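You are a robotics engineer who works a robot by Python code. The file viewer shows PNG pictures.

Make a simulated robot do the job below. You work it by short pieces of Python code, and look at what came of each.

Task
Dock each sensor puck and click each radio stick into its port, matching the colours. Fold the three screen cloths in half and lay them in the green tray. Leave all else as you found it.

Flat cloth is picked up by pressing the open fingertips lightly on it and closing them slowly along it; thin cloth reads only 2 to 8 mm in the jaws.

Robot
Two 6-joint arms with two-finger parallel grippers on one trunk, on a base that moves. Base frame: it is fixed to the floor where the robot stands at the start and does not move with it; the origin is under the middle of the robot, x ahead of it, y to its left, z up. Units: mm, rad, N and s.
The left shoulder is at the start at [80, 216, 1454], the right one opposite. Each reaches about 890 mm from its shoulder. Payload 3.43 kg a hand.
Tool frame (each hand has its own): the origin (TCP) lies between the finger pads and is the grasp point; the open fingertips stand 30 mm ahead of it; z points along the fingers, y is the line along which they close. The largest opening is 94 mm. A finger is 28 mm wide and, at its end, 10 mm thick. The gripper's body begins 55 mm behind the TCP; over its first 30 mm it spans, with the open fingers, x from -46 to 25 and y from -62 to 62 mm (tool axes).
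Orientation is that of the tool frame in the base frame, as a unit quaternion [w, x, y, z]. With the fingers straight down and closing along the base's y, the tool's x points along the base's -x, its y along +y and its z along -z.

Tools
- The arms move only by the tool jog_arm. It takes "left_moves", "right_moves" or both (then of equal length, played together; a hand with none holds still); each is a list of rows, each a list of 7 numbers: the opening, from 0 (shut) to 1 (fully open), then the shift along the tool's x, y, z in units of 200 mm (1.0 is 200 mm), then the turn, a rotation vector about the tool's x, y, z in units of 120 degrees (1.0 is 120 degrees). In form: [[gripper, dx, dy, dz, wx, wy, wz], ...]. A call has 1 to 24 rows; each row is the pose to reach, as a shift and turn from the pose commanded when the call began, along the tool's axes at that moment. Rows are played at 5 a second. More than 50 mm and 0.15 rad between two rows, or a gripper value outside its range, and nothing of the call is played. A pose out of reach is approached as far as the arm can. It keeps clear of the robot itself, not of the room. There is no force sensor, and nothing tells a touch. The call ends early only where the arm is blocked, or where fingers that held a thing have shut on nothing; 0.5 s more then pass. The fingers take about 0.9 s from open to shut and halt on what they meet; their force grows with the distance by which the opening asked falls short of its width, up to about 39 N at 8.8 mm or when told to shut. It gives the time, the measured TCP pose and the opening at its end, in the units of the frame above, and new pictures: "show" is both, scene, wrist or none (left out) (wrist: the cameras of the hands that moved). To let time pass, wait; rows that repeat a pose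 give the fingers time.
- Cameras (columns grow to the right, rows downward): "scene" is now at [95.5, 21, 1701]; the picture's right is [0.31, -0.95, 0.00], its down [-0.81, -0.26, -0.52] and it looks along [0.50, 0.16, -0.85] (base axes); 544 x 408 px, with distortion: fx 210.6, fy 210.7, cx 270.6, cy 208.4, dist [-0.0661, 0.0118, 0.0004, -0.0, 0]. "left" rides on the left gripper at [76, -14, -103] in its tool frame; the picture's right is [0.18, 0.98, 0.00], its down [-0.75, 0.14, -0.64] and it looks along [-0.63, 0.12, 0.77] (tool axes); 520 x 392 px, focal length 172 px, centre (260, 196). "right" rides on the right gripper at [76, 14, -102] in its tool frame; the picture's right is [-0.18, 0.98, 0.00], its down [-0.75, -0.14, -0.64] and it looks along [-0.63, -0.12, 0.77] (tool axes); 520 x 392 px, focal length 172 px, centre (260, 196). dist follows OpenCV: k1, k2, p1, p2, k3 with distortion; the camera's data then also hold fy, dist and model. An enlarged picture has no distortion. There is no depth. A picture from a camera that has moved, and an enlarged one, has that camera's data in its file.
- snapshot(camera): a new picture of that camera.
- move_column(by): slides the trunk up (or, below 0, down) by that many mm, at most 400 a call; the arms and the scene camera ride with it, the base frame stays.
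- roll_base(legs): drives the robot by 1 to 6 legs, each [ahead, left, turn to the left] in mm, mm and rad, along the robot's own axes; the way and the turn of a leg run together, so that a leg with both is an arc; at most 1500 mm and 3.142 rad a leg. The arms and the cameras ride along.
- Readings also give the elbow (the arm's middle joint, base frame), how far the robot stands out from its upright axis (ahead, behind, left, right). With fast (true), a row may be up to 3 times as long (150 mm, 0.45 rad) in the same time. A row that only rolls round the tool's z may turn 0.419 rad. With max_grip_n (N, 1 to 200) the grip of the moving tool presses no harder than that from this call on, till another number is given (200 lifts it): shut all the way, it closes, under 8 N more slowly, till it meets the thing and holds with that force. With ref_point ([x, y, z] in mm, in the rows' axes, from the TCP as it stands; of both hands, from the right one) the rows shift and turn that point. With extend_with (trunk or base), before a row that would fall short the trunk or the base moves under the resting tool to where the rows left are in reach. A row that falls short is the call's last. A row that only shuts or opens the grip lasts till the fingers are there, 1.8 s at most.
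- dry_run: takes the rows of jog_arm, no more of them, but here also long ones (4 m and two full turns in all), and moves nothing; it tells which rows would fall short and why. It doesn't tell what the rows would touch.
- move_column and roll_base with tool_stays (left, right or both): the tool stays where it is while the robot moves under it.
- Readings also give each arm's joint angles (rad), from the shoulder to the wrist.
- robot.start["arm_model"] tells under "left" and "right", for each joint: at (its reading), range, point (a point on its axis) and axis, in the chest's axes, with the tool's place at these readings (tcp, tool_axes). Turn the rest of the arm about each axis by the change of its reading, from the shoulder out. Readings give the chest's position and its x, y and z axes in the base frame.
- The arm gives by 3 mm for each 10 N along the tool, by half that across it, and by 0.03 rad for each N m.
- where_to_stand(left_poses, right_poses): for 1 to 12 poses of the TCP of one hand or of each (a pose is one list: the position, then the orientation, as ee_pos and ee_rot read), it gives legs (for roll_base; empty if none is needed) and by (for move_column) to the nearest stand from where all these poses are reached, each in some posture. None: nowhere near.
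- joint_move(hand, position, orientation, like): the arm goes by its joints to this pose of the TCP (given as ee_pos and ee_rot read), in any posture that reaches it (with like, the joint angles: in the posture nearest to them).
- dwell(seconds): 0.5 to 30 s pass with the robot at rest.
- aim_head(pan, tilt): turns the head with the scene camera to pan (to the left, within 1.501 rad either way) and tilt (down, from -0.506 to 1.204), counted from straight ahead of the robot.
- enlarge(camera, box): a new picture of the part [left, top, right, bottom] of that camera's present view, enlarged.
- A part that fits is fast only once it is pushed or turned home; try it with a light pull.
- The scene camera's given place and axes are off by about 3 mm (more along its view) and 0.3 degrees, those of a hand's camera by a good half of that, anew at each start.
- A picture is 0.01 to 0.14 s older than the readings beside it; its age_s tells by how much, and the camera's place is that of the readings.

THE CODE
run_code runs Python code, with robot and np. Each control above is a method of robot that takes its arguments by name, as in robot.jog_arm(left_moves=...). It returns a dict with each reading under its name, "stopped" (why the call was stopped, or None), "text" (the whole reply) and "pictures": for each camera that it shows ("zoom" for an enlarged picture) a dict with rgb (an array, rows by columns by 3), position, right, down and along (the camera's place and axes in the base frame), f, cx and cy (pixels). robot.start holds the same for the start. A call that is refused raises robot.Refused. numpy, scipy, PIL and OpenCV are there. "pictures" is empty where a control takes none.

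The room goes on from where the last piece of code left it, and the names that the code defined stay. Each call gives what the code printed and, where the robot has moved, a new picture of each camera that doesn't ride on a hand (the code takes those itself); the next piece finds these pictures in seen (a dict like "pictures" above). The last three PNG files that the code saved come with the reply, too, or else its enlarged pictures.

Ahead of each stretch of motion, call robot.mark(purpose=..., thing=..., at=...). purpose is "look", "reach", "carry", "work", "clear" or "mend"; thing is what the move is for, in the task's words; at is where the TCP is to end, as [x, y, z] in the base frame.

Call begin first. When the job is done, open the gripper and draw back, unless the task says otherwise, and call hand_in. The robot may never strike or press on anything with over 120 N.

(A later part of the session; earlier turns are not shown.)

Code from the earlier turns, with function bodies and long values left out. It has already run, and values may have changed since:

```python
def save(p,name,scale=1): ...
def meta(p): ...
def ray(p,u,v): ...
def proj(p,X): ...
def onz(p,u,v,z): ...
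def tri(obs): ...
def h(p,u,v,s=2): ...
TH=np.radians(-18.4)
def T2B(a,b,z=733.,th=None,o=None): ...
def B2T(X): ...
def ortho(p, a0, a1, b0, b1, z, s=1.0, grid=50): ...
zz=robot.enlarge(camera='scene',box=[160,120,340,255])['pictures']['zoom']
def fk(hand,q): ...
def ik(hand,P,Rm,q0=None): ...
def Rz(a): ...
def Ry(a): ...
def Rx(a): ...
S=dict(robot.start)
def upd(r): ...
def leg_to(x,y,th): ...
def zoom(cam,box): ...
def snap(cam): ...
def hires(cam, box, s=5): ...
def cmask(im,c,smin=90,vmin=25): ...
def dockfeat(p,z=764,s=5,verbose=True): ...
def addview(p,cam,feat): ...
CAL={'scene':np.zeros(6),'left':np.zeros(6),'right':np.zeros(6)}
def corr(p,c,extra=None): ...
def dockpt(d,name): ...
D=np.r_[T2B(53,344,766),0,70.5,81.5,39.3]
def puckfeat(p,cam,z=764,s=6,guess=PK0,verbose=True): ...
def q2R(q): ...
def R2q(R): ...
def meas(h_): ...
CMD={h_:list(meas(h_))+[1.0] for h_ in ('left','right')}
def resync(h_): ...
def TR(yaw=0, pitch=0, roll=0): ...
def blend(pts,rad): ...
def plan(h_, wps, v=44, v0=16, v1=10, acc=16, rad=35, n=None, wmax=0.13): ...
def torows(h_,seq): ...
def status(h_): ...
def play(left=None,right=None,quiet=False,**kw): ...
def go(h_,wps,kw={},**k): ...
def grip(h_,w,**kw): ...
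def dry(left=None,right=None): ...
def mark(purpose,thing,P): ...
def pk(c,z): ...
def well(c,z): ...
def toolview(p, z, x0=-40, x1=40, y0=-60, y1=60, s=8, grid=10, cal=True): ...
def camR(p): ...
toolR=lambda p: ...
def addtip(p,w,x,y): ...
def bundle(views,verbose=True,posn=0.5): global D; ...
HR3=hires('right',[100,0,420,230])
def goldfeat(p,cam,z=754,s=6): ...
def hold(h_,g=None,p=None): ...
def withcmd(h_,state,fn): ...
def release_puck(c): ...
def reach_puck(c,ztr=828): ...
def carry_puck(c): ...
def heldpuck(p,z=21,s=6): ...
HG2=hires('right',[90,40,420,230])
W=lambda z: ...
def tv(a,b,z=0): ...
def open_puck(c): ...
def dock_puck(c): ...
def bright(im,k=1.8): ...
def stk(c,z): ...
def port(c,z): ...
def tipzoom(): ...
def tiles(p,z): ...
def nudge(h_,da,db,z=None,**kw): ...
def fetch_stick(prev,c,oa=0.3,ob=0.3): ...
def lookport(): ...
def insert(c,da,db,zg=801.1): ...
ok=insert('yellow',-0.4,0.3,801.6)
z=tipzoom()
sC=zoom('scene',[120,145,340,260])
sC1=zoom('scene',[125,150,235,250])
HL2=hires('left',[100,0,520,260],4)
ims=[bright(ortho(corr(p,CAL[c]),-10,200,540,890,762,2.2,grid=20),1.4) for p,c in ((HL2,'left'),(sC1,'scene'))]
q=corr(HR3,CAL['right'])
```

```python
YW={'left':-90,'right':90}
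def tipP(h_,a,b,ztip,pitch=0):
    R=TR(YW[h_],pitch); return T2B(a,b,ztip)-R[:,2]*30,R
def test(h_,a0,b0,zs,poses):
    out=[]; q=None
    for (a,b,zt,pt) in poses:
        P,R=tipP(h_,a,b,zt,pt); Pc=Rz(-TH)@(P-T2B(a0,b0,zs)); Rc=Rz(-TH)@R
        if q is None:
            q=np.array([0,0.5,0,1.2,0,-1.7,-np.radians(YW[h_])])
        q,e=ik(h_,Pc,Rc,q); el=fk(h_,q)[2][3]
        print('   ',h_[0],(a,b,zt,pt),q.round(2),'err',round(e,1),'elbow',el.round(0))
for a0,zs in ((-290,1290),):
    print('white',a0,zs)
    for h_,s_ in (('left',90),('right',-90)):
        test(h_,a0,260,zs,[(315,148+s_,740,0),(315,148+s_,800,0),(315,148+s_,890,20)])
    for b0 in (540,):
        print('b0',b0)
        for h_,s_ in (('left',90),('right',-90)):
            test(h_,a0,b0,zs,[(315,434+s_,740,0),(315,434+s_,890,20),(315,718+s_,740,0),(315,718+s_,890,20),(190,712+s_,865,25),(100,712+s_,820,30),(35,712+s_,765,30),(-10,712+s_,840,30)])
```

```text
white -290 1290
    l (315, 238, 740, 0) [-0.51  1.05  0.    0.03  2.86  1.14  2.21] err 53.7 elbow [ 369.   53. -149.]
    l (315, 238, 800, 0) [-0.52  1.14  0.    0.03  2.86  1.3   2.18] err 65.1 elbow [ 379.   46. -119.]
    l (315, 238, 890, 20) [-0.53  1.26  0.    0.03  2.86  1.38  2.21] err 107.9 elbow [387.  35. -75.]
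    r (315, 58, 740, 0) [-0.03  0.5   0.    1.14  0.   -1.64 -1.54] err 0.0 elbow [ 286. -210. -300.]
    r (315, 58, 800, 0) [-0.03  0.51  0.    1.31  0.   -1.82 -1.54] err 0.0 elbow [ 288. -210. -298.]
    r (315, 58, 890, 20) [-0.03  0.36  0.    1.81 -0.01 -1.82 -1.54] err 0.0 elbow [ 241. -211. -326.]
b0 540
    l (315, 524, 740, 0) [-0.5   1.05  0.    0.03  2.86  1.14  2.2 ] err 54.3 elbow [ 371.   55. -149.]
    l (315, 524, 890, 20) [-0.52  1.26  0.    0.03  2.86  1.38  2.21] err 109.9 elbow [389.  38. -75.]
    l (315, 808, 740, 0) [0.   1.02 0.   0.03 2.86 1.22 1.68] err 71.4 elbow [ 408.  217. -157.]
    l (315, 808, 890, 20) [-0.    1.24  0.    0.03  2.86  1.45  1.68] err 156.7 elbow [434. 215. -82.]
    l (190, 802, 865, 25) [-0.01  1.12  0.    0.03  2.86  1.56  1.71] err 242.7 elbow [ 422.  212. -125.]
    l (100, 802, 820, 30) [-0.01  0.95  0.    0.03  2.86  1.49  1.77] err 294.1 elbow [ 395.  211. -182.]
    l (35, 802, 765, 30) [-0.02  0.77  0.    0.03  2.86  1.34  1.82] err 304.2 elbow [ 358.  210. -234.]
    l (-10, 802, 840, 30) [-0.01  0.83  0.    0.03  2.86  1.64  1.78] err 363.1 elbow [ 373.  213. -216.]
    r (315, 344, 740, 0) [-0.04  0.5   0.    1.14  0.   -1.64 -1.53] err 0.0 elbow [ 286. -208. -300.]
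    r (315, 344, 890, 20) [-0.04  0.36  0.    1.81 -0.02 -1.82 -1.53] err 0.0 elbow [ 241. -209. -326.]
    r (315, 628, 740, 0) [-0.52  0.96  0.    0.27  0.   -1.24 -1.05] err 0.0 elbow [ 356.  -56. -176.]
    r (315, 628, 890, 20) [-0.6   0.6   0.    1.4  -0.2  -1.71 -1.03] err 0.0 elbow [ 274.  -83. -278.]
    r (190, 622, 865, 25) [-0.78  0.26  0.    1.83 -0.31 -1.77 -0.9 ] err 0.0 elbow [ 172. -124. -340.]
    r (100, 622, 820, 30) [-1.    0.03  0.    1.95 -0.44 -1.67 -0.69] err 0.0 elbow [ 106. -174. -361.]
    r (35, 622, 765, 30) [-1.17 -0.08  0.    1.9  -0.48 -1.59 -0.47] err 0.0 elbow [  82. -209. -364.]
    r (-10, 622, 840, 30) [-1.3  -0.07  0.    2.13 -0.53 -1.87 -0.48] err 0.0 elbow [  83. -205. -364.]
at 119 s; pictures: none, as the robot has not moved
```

```python
def test(h_,a0,b0,zs,poses):
    q=np.array([0,0.5,0,1.2,0,-1.7,-1.57])
    for (a,b,zt,pt) in poses:
        P,R=tipP(h_,a,b,zt,pt); Pc=Rz(-TH)@(P-T2B(a0,b0,zs)); Rc=Rz(-TH)@R
        q,e=ik(h_,Pc,Rc,q); el=fk(h_,q)[2][3]
        print('   ',h_[0],(a,b,zt,pt),q.round(2),'err',round(e,1),'elbow',el.round(0))
for a0,zs in ((-280,1260),):
    print('white',a0,zs)
    for h_,s_ in (('left',90),('right',-90)):
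        test(h_,a0,230,zs,[(315,148+s_,740,0),(315,148+s_,800,0),(315,148+s_,890,20)])
    for b0 in (560,):
        print('b0',b0)
        for h_,s_ in (('left',90),('right',-90)):
            test(h_,a0,b0,zs,[(315,434+s_,740,0),(315,434+s_,890,20),(315,718+s_,740,0),(315,718+s_,890,20),(190,712+s_,865,25),(100,712+s_,820,30),(35,712+s_,765,30),(0,712+s_,830,30),(0,712+s_,830,20)])
print(B2T(CMD['left'][0]),B2T(meas('left')[0]))
```

```text
white -280 1260
    l (315, 238, 740, 0) [-0.38  0.6   0.    1.06  0.   -1.66 -1.19] err 0.0 elbow [ 299.  127. -277.]
    l (315, 238, 800, 0) [-0.38  0.62  0.    1.23  0.   -1.84 -1.19] err 0.0 elbow [ 302.  126. -274.]
    l (315, 238, 890, 20) [-0.45  0.48  0.    1.7  -0.15 -1.87 -1.19] err 0.0 elbow [ 262.  129. -303.]
    r (315, 58, 740, 0) [-0.08  0.47  0.    1.28  0.   -1.75 -1.49] err 0.0 elbow [ 277. -199. -306.]
    r (315, 58, 800, 0) [-0.08  0.5   0.    1.42  0.   -1.92 -1.49] err 0.0 elbow [ 285. -198. -300.]
    r (315, 58, 890, 20) [-0.1   0.38  0.    1.88 -0.04 -1.91 -1.49] err 0.0 elbow [ 247. -199. -323.]
b0 560
    l (315, 524, 740, 0) [-0.45  0.67  0.    0.94  0.   -1.61 -1.12] err 0.0 elbow [ 309.  104. -260.]
    l (315, 524, 890, 20) [-0.52  0.54  0.    1.62 -0.18 -1.84 -1.12] err 0.0 elbow [ 267.  107. -293.]
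    l (315, 808, 740, 0) [ 0.06  0.47  0.    1.28  0.   -1.75 -1.63] err 0.0 elbow [ 277.  228. -306.]
    l (315, 808, 890, 20) [ 0.07  0.38  0.    1.88  0.03 -1.91 -1.63] err 0.0 elbow [ 247.  228. -323.]
    l (190, 802, 865, 25) [ 0.09 -0.02  0.    2.31  0.04 -1.85 -1.64] err 0.0 elbow [ 108.  218. -363.]
    l (100, 802, 820, 30) [ 0.14 -0.43  0.    2.46  0.07 -1.51 -1.7 ] err 0.0 elbow [ -35.  199. -345.]
    l (35, 802, 765, 30) [ 0.22 -0.68  0.    2.41  0.12 -1.22 -1.8 ] err 0.0 elbow [-114.  172. -305.]
    l (0, 802, 830, 30) [ 0.36 -0.77  0.    2.57  0.21 -1.29 -1.95] err 24.2 elbow [-132.  135. -285.]
    l (0, 802, 830, 20) [ 0.23 -0.57  0.    2.57  0.09 -1.69 -1.78] err 24.2 elbow [ -79.  177. -325.]
    r (315, 344, 740, 0) [ 0.    0.47  0.    1.29  0.   -1.75 -1.57] err 0.0 elbow [ 276. -216. -307.]
    r (315, 344, 890, 20) [ 0.    0.37  0.    1.89  0.   -1.91 -1.57] err 0.0 elbow [ 247. -216. -324.]
    r (315, 628, 740, 0) [-0.5   0.74  0.    0.82  0.   -1.55 -1.07] err 0.0 elbow [ 317.  -85. -243.]
    r (315, 628, 890, 20) [-0.58  0.58  0.    1.54 -0.19 -1.82 -1.07] err 0.0 elbow [ 271.  -91. -283.]
    r (190, 622, 865, 25) [-0.76  0.25  0.    1.96 -0.31 -1.87 -0.95] err 0.0 elbow [ 170. -129. -342.]
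    r (100, 622, 820, 30) [-0.99  0.    0.    2.09 -0.44 -1.76 -0.74] err 0.0 elbow [ 101. -184. -362.]
    r (35, 622, 765, 30) [-1.17 -0.13  0.    2.04 -0.48 -1.68 -0.51] err 0.0 elbow [  76. -225. -364.]
    r (0, 622, 830, 30) [-1.28 -0.1   0.    2.23 -0.53 -1.92 -0.53] err 0.0 elbow [  80. -215. -364.]
    r (0, 622, 830, 20) [-1.16 -0.05  0.    2.23 -0.36 -2.01 -0.59] err 2.2 elbow [  88. -197. -364.]
[143.17 692.39 888.8 ] [144.12 693.02 887.9 ]
at 119 s; pictures: none, as the robot has not moved
```

```python
def both(wl,wr,kw={},check=False,**k):
    n=max(len(plan('left',wl,**k)),len(plan('right',wr,**k)))
    sl,sr=plan('left',wl,n=n,**k),plan('right',wr,n=n,**k)
    if check: dry(left=sl,right=sr); return sl,sr
    return play(left=sl,right=sr,**kw)
def roll(a,b,phi=0):
    t=T2B(a,b); r=upd(robot.roll_base(legs=[leg_to(t[0],t[1],TH+np.radians(phi))]))
    for h_ in CMD: resync(h_)
    x,y,hd=S['robot x, y, heading']; print('base',B2T([x,y,0]),'heading',round(np.degrees(hd-TH),2),'stands out',S['stands out'])
    for h_ in CMD: status(h_)
    return r
resync('left')
mark('clear','yellow radio stick',port('yellow',850))
p=CMD['right'][0].copy(); p[2]=812.5
play(right=[hold('right',p=p),hold('right',g=27/94,p=p)],quiet=True)
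W0=46/94
wl=[(T2B(200,500,885),TR(-55)),(T2B(232,305,850),TR(-90),W0)]
wr=[(np.r_[p[:2],853],),(T2B(232,122,850),TR(90),W0)]
sl,sr=both(wl,wr,check=True,rad=20,wmax=0.14)
for l,r_ in zip(sl,sr): print(B2T(l[0]).round(0),B2T(r_[0]).round(0),round(r_[2]*94))
```

```text
every row is in reach
[149. 677. 888.] [124. 304. 821.] 27
[156. 651. 887.] [124. 304. 834.] 27
[164. 624. 887.] [128. 298. 850.] 27
[172. 597. 886.] [139. 278. 853.] 29
[180. 570. 886.] [152. 257. 852.] 32
[188. 543. 886.] [165. 235. 852.] 34
[195. 515. 885.] [177. 214. 852.] 36
[203. 482. 882.] [190. 192. 851.] 39
[210. 442. 875.] [202. 173. 851.] 41
[216. 401. 867.] [211. 157. 851.] 42
[222. 363. 860.] [219. 143. 850.] 44
[227. 334. 855.] [225. 133. 850.] 45
[230. 315. 852.] [230. 126. 850.] 46
[232. 305. 850.] [232. 122. 850.] 46
at 121 s; pictures: scene
```

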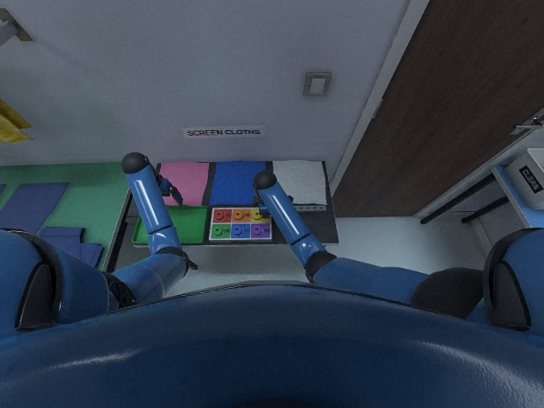

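```python
mark('reach','white screen cloth',T2B(315,58,770))
play(left=sl,right=sr)
roll(-272,230)
WL=hires('left',[0,0,520,230],3); WR=hires('right',[0,0,520,230],3)
save(np.hstack([bright(ortho(corr(WL,CAL['left']),150,470,-10,330,742,1.7,grid=20),1.2),bright(ortho(corr(WR,CAL['right']),150,470,-10,330,742,1.7,grid=20),1.4)]),'a.png')
save(np.vstack([WL['rgb'],WR['rgb']]),'b.png',0.7)
```

```text
left t 124.3 at [230.91 303.82 851.  ] err(table axes) [-1.09 -1.18  1.  ] rot err mrad [ 2. -1. -3.] w 46.0
right t 124.3 at [232.19 122.55 850.  ] err(table axes) [0.19 0.55 0.  ] rot err mrad [4. 2. 3.] w 46.7
base [-275.07  230.35    0.  ] heading 0.18 stands out [640.0, 400.0, 360.0, 360.0]
left t 126.3 at [312.27 248.36 850.3 ] err(table axes) [0. 0. 0.] rot err mrad [0. 0. 0.] w 46.0
right t 126.3 at [315.89  67.04 849.1 ] err(table axes) [0. 0. 0.] rot err mrad [0. 0. 0.] w 46.7
at 126 s; pictures: scene, a.png, b.png
```

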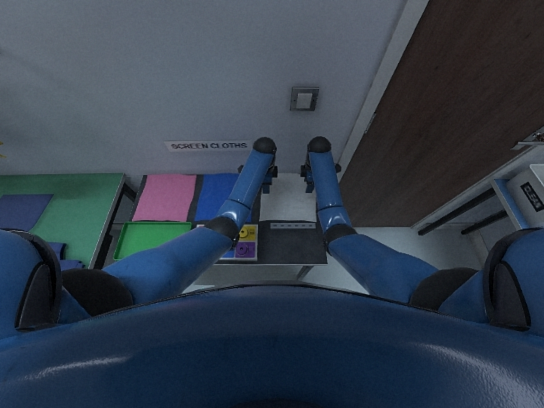

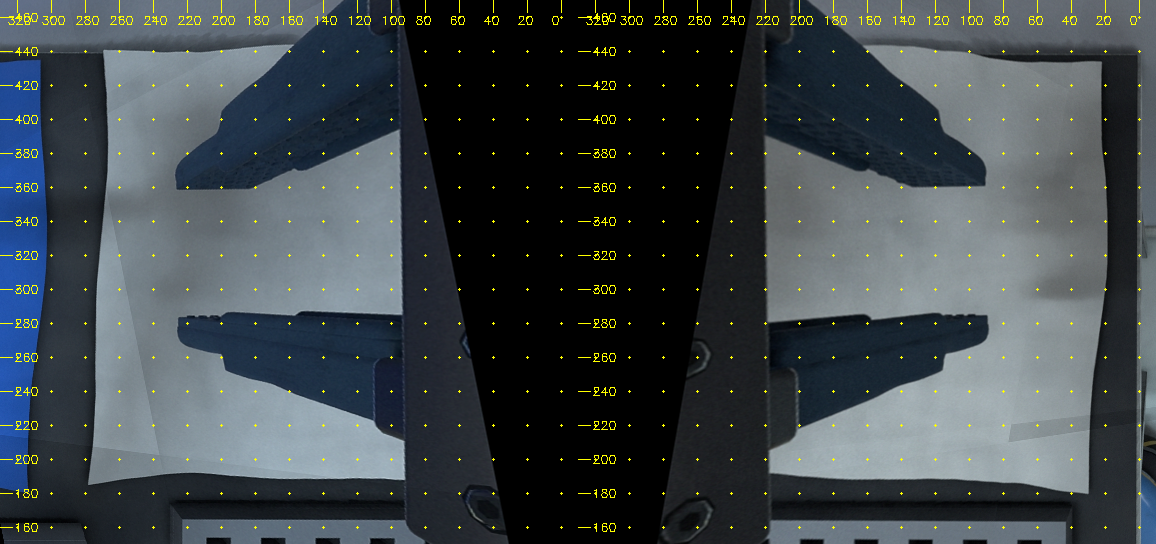

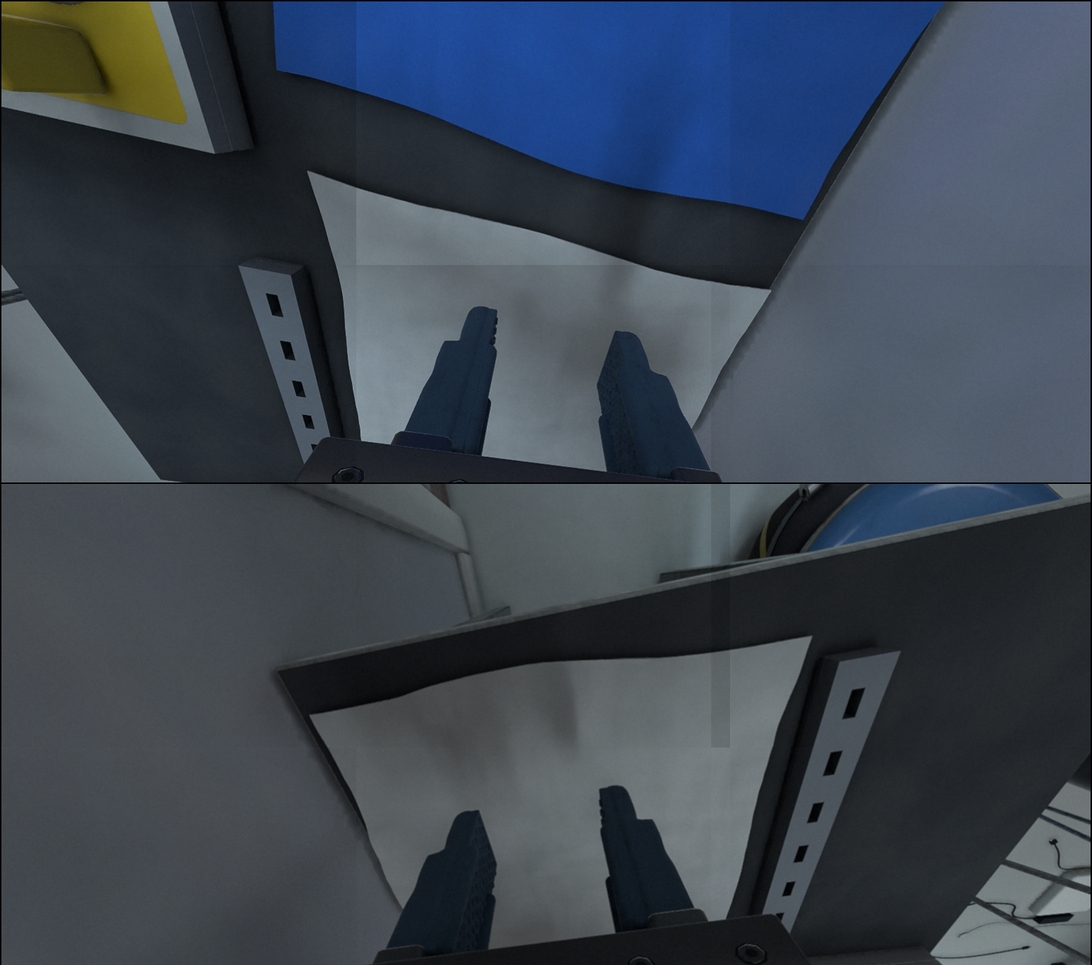

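```python
GL=lambda z:T2B(313.3,236,z); GR=lambda z:T2B(309,56,z)
both([(GL(800),TR(-90)),(GL(774),)],[(GR(800),TR(90)),(GR(774),)],rad=20,v1=8)
play(left=[(GL(z),TR(-90),W0) for z in (771.5,769.5)],right=[(GR(z),TR(90),W0) for z in (771.5,769.5)])
WL=hires('left',[160,80,360,220],4); WR=hires('right',[160,80,360,220],4)
save(np.hstack([WL['rgb'],WR['rgb']]),'b.png',0.8)
```

```text
left t 127.8 at [312.23 236.76 774.2 ] err(table axes) [-1.07  0.76  0.2 ] rot err mrad [-1. -2.  5.] w 46.0
right t 127.8 at [308.36  56.73 774.8 ] err(table axes) [-0.64  0.73  0.8 ] rot err mrad [2. 3. 3.] w 46.7
left t 128.9 at [312.58 236.66 772.2 ] err(table axes) [-0.72  0.66  2.7 ] rot err mrad [ 2. -1.  5.] w 46.0
right t 128.9 at [308.04  56.73 772.2 ] err(table axes) [-0.96  0.73  2.7 ] rot err mrad [ 2. -1.  3.] w 45.6
at 129 s; pictures: scene, b.png
```

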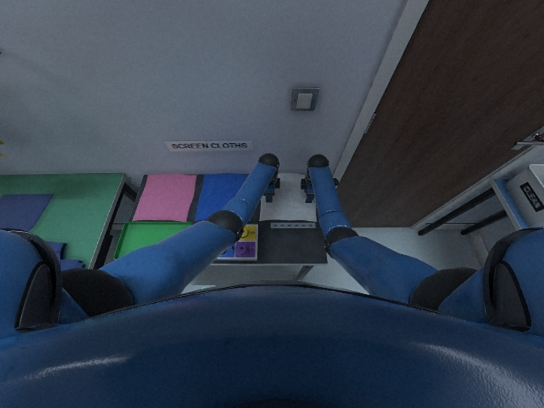

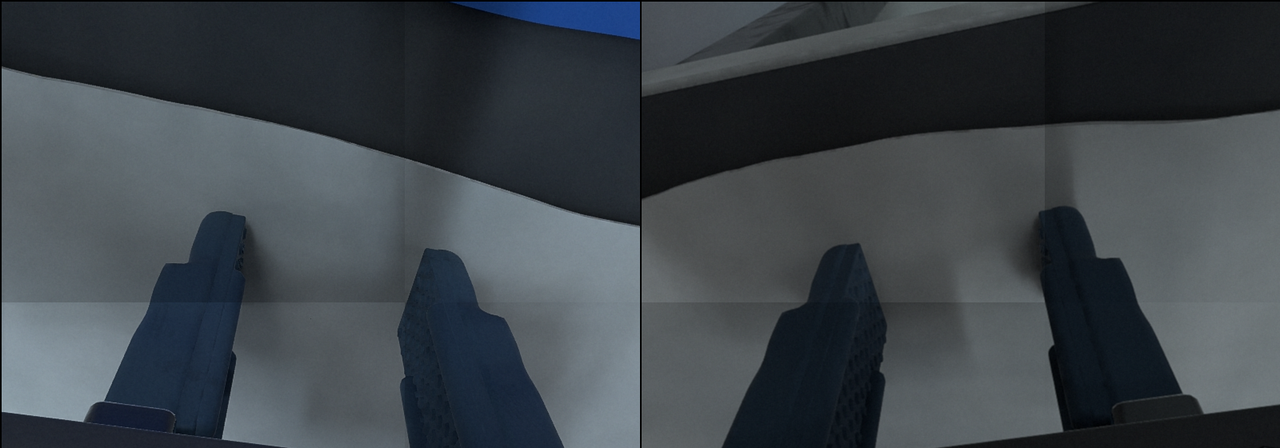

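```python
mark('work','white screen cloth',GR(772))
ws=(41,36,31,26,21,16,11,6,0)
play(left=[(GL(770),TR(-90),w/94) for w in ws],right=[(GR(770),TR(90),w/94) for w in ws])
def wrists(box=[130,60,390,230],s=4,sc=0.62,name='b.png'):
    a=hires('left',box,s); b=hires('right',box,s); save(bright(np.hstack([a['rgb'],b['rgb']]),1.4),name,sc); return a,b
WL,WR=wrists()
sW=zoom('scene',[235,155,345,240]); save(sW,'a.png',2)
```

```text
left t 137.5 at [312.32 236.16 772.2 ] err(table axes) [-0.98  0.16  2.2 ] rot err mrad [-0. -7. -3.] w 0.0
right t 137.5 at [308.45  57.4  772.3 ] err(table axes) [-0.55  1.4   2.3 ] rot err mrad [-1. -2.  3.] w 7.6
at 138 s; pictures: scene, b.png, a.png
```

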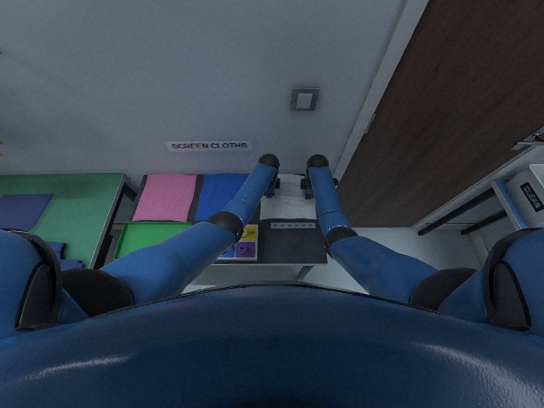

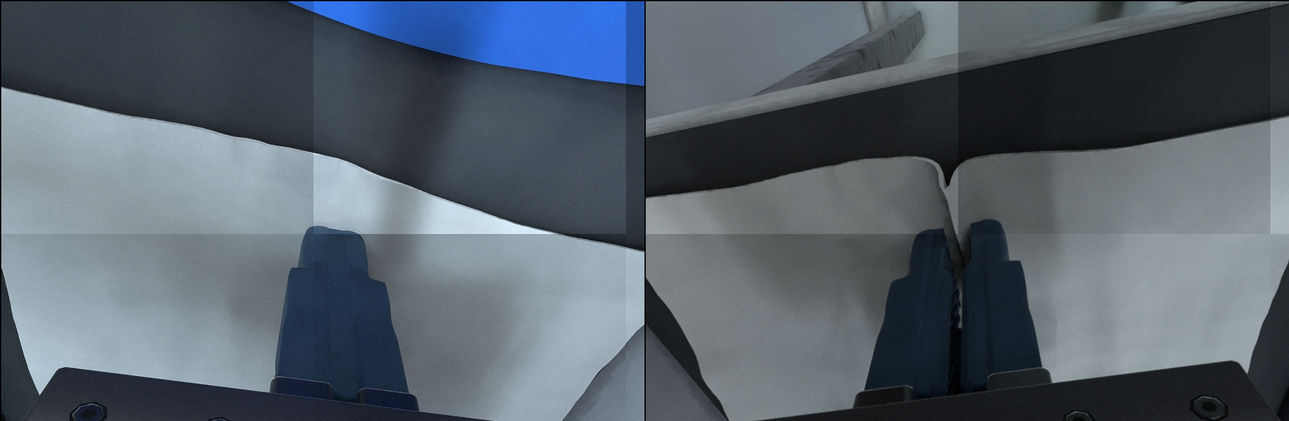

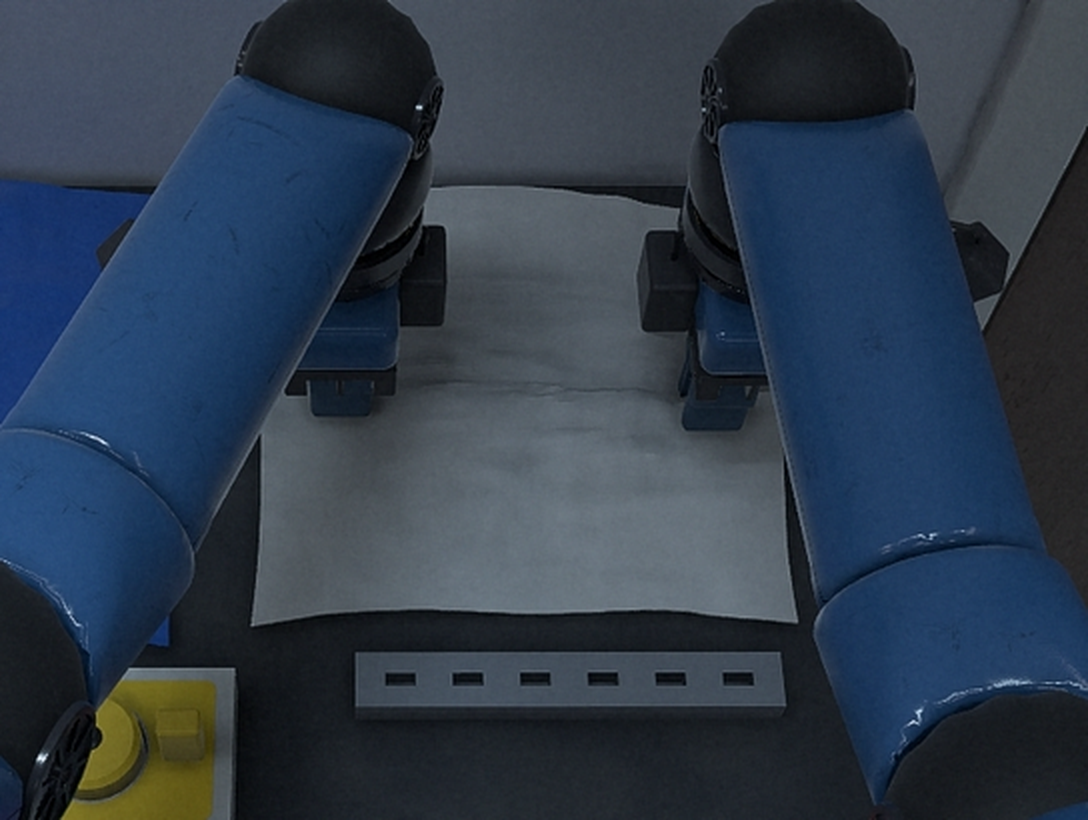

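```python
WL=hires('left',[0,40,520,260],3); WR=hires('right',[0,40,520,260],3)
save(np.hstack([bright(ortho(corr(WL,CAL['left']),150,470,-10,330,742,1.7,grid=20),1.2),bright(ortho(corr(WR,CAL['right']),150,470,-10,330,742,1.7,grid=20),1.4)]),'a.png')
save(bright(ortho(corr(sW,CAL['scene']),150,470,-10,330,742,2.6,grid=20),1.8),'b.png')
a=zoom('left',[217,100,304,190]); b=zoom('right',[217,100,304,190]); save(bright(np.hstack([a['rgb'],b['rgb']]),1.3),'c.png',1.5)
```

```text
at 138 s; pictures: a.png, b.png, c.png
```

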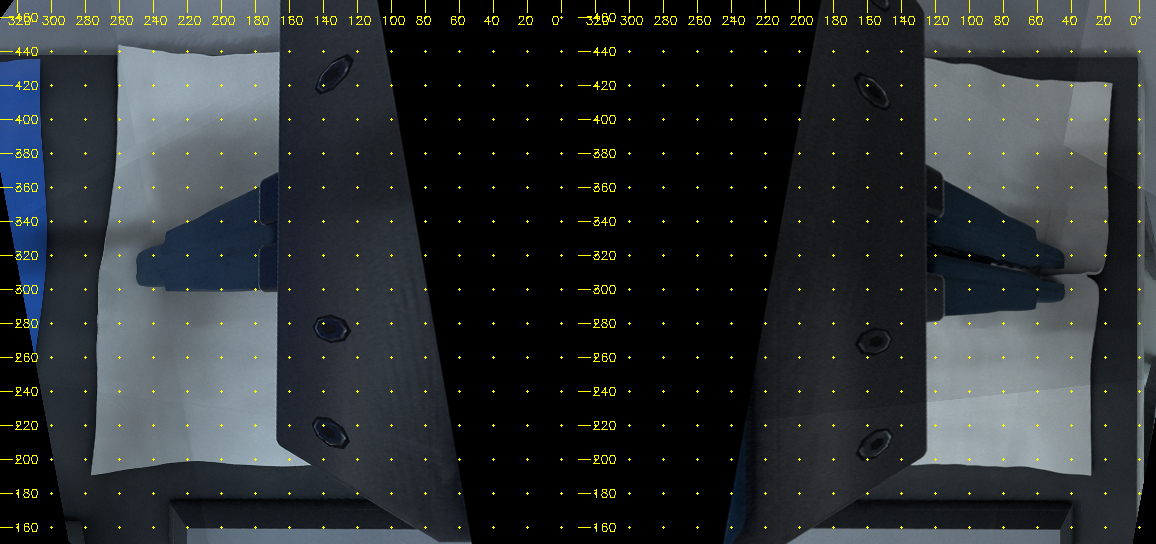

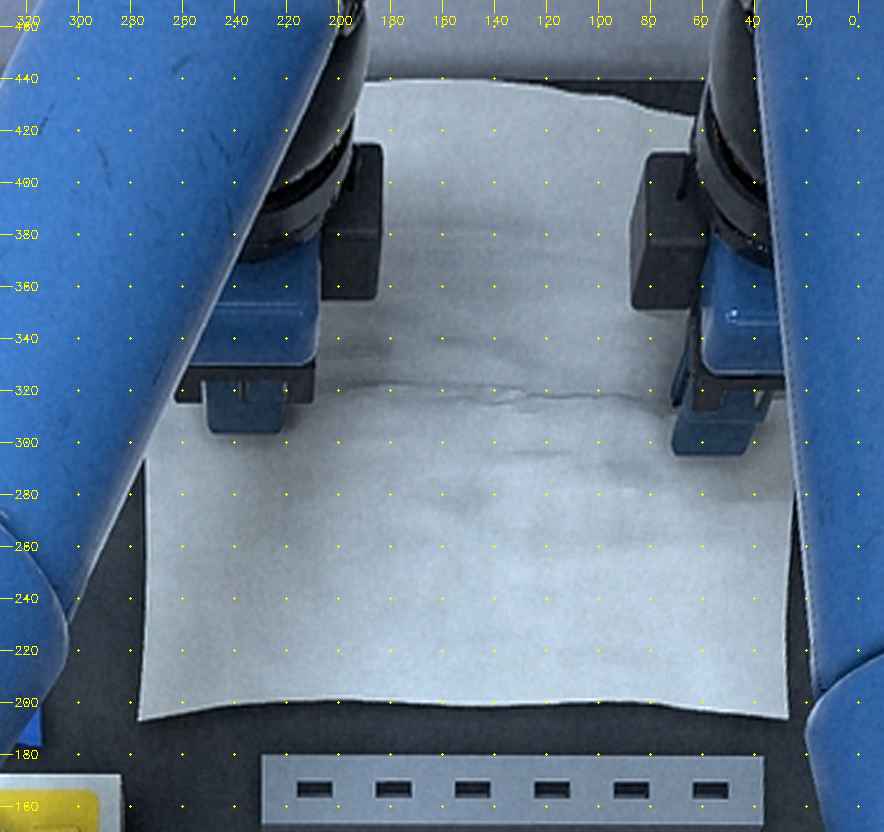

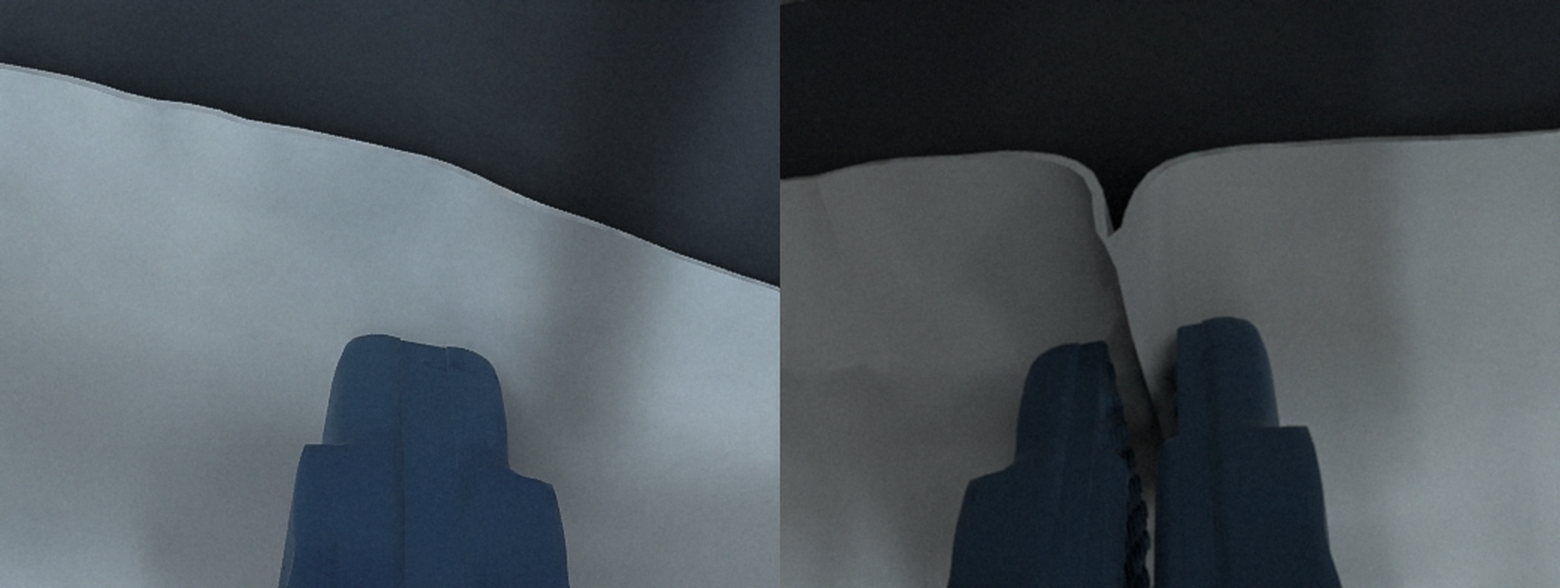

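```python
mark('mend','white screen cloth',GL(772))
GL=lambda z:T2B(318.3,233,z)
W1=66/94
play(left=[(T2B(314,236,778),TR(-90),0.),(GL(786),TR(-90),W1),(GL(786),TR(-90),W1)],right=[(GR(776),TR(90),0.),(GR(786),TR(90),0.),(GR(792),TR(90),0.)])
WL,WR=wrists()
sW=zoom('scene',[235,155,345,240]); save(bright(sW['rgb'],1.5),'a.png',2)
```

```text
left t 138.7 at [317.6  233.59 786.8 ] err(table axes) [-0.7   0.59  0.8 ] rot err mrad [ 2. -1. -3.] w 66.1
right t 138.7 at [308.42  56.54 792.7 ] err(table axes) [-0.58  0.54  0.7 ] rot err mrad [-1. -2.  3.] w 1.9
at 139 s; pictures: scene, b.png, a.png
```

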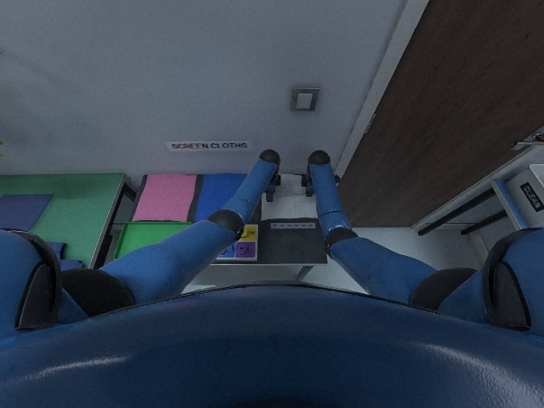

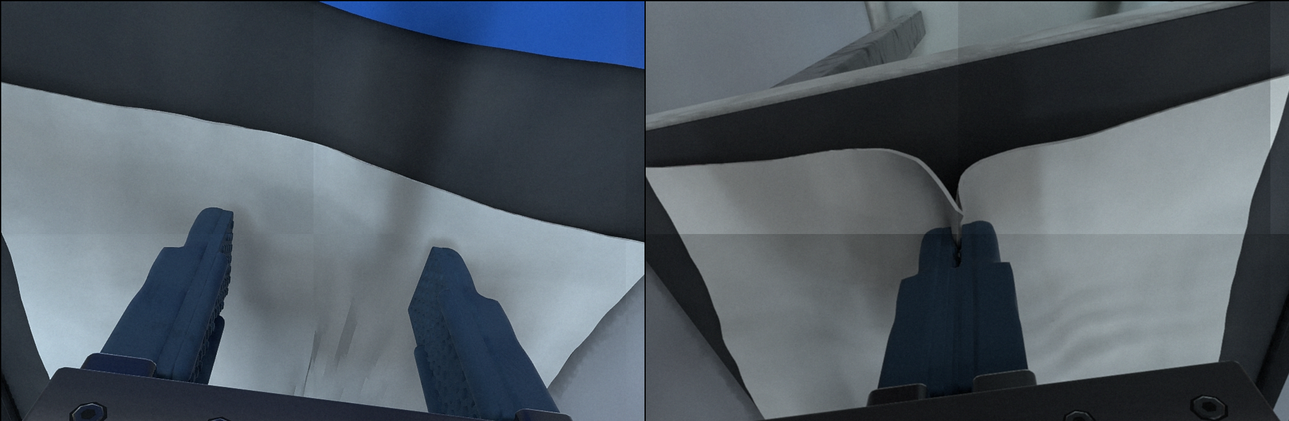

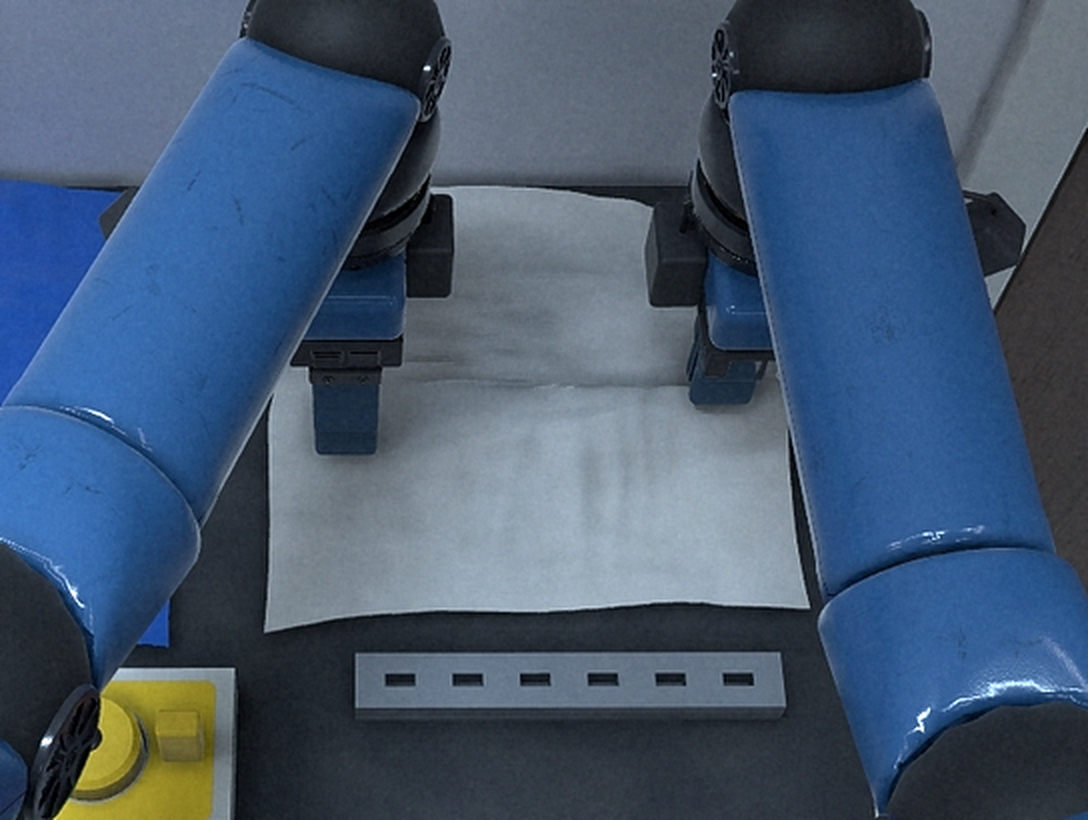

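```python
def clothview(bc,z=742,name='a.png',a0=150,a1=470):
    WL=hires('left',[0,40,520,260],3); WR=hires('right',[0,40,520,260],3)
    save(np.hstack([bright(ortho(corr(WL,CAL['left']),a0,a1,bc-160,bc+170,z,1.7,grid=20),1.2),bright(ortho(corr(WR,CAL['right']),a0,a1,bc-160,bc+170,z,1.7,grid=20),1.4)]),name); return WL,WR
WL,WR=clothview(150)
```

```text
at 139 s; pictures: a.png
```

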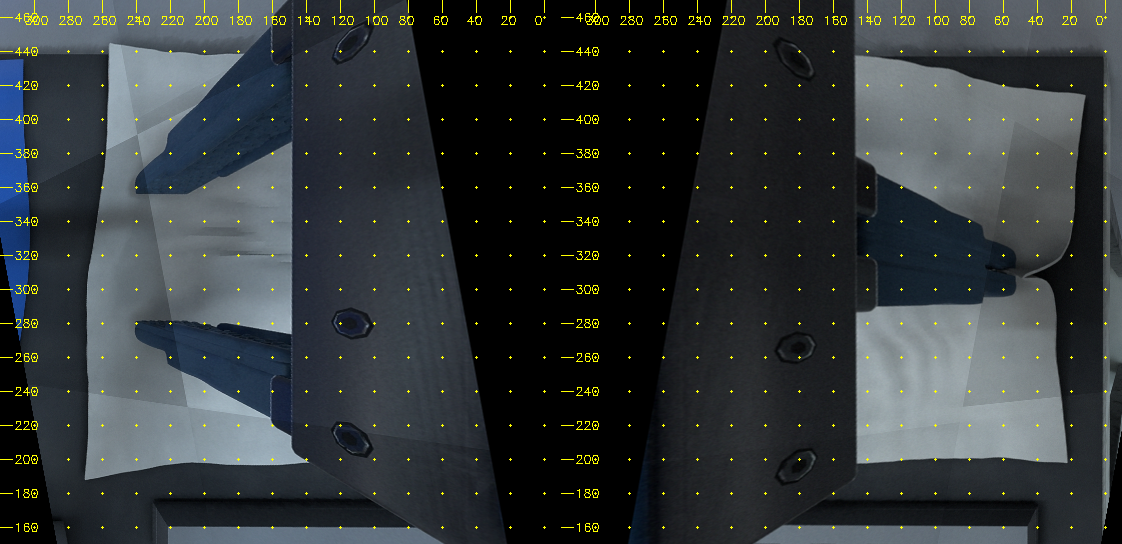

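```python
GL=lambda z:T2B(317.6,230.5,z)
play(left=[(GL(z),TR(-90),W1) for z in (778,772,768.6,768.4)])
ws=np.r_[np.arange(60,5,-6),0,0,0]
play(left=[(GL(768.4+0.12*(i%2)),TR(-90),w/94) for i,w in enumerate(ws)])
WL,WR=wrists()
```

```text
left t 139.7 at [316.78 231.   772.2 ] err(table axes) [-0.82  0.5   3.8 ] rot err mrad [ 2. -4. -3.] w 66.1
left t 149.8 at [315.51 230.69 772.6 ] err(table axes) [-2.09  0.19  4.2 ] rot err mrad [-2. -3.  2.] w 2.3
at 150 s; pictures: scene, b.png
```

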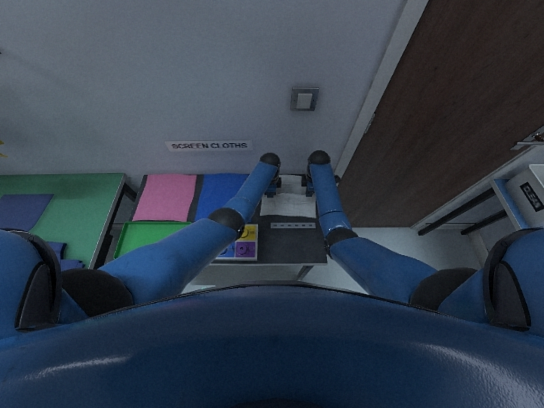

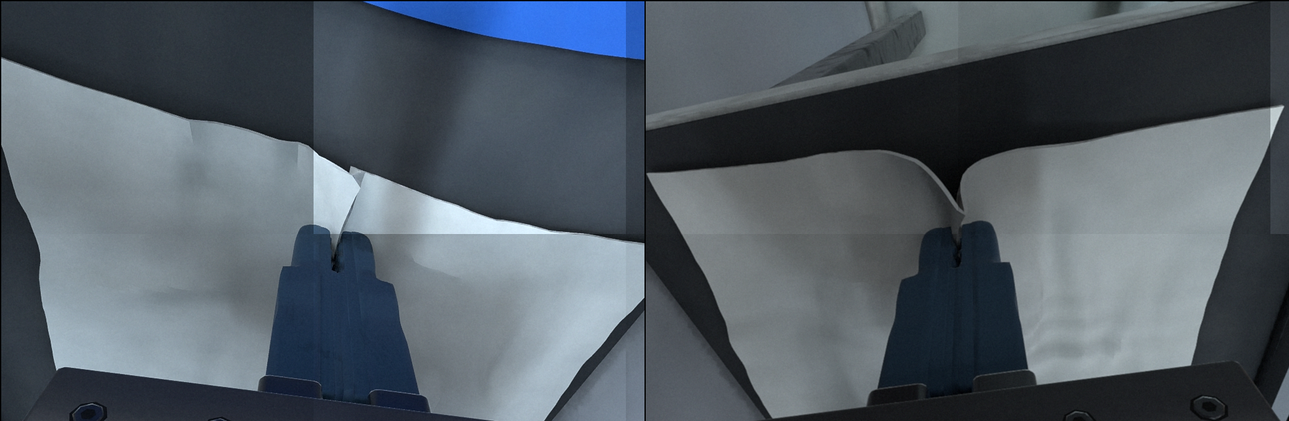

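```python
WL,WR=clothview(150)
sW=zoom('scene',[235,155,345,240]); save(bright(ortho(corr(sW,CAL['scene']),150,470,-10,330,742,2.6,grid=20),1.8),'b.png')
a=zoom('left',[217,100,304,190]); b=zoom('right',[217,100,304,190]); save(bright(np.hstack([a['rgb'],b['rgb']]),1.3),'c.png',1.5)
```

```text
at 150 s; pictures: a.png, b.png, c.png
```

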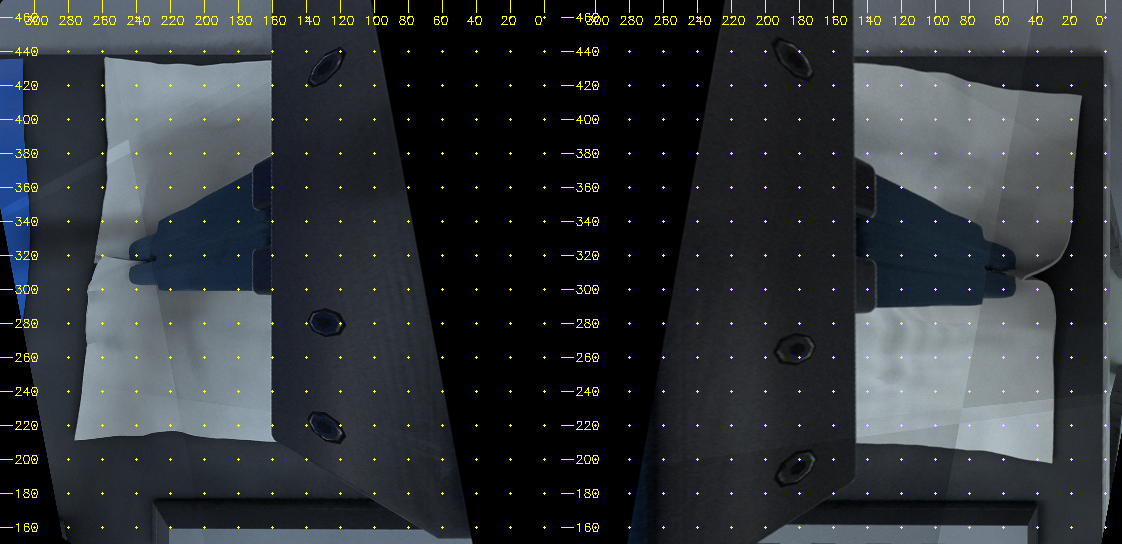

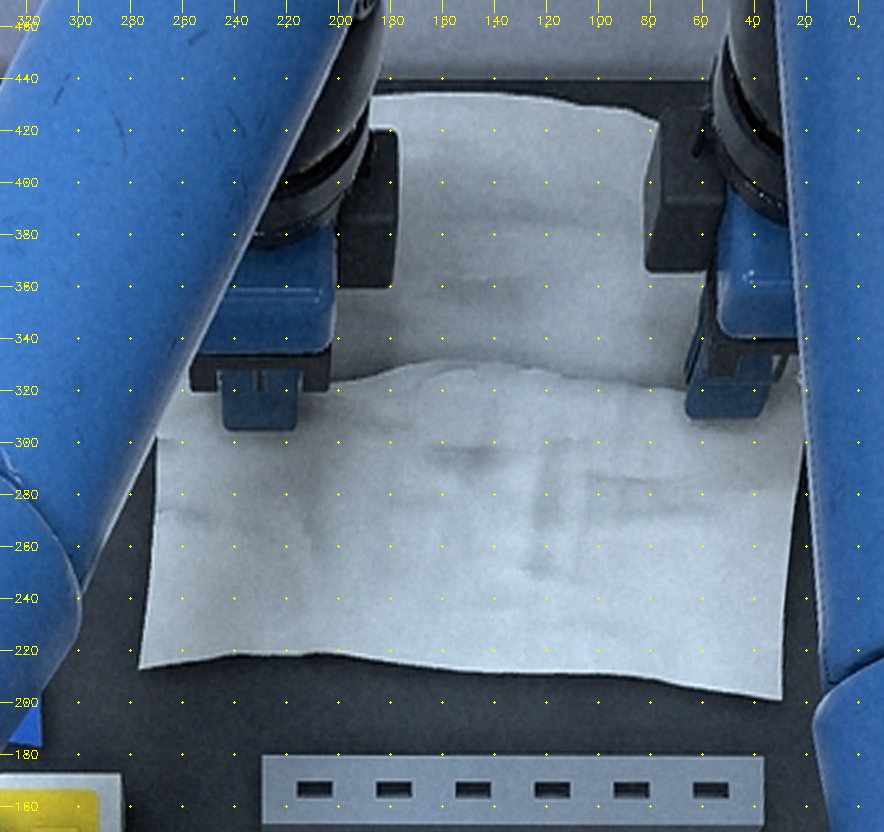

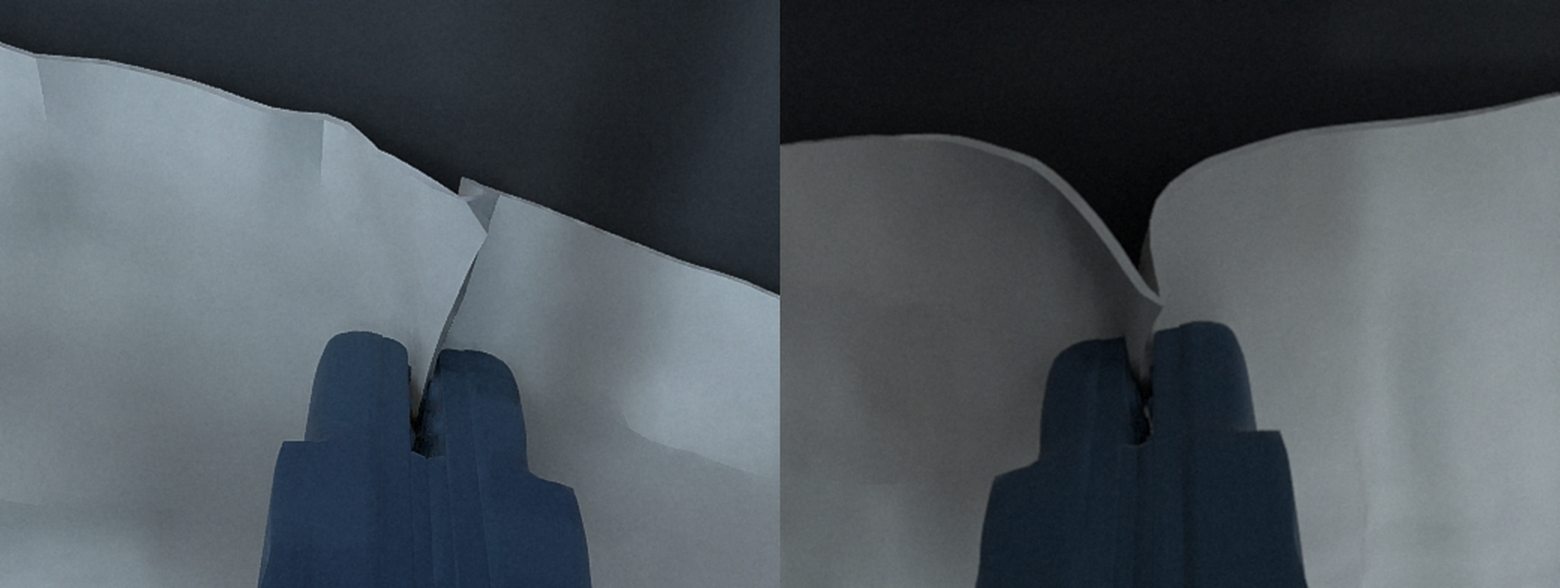

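```python
def tw(h_,a,b,zt,pitch,g=None):
    P,R=tipP(h_,a,b,zt,pitch); return (P,R,g)
mark('work','white screen cloth',tw('right',305,56,892,12)[0])
play(left=[(GL(792),TR(-90),0.)][:0]+[(T2B(316,230.7,z),TR(-90),0.) for z in (774,783,792)])
both([tw('left',313,231,820,0),tw('left',305,231.5,892,12)],[tw('right',309,56,820,0),tw('right',305,56,892,12)],v=22,v0=10,v1=8)
WL,WR=wrists([130,30,390,230])
sW=zoom('scene',[235,155,345,240]); save(bright(sW['rgb'],1.5),'a.png',2)
```

```text
left t 150.9 at [314.6  231.54 792.7 ] err(table axes) [-1.4   0.84  0.7 ] rot err mrad [-6. -5.  2.] w 2.3
left t 152.9 at [296.83 232.06 922.4 ] err(table axes) [-1.94  0.56  1.06] rot err mrad [-4.  2.  2.] w 2.3
right t 152.9 at [297.83  56.71 922.3 ] err(table axes) [-0.94  0.71  0.96] rot err mrad [1. 1. 1.] w 1.9
at 154 s; pictures: scene, b.png, a.png
```

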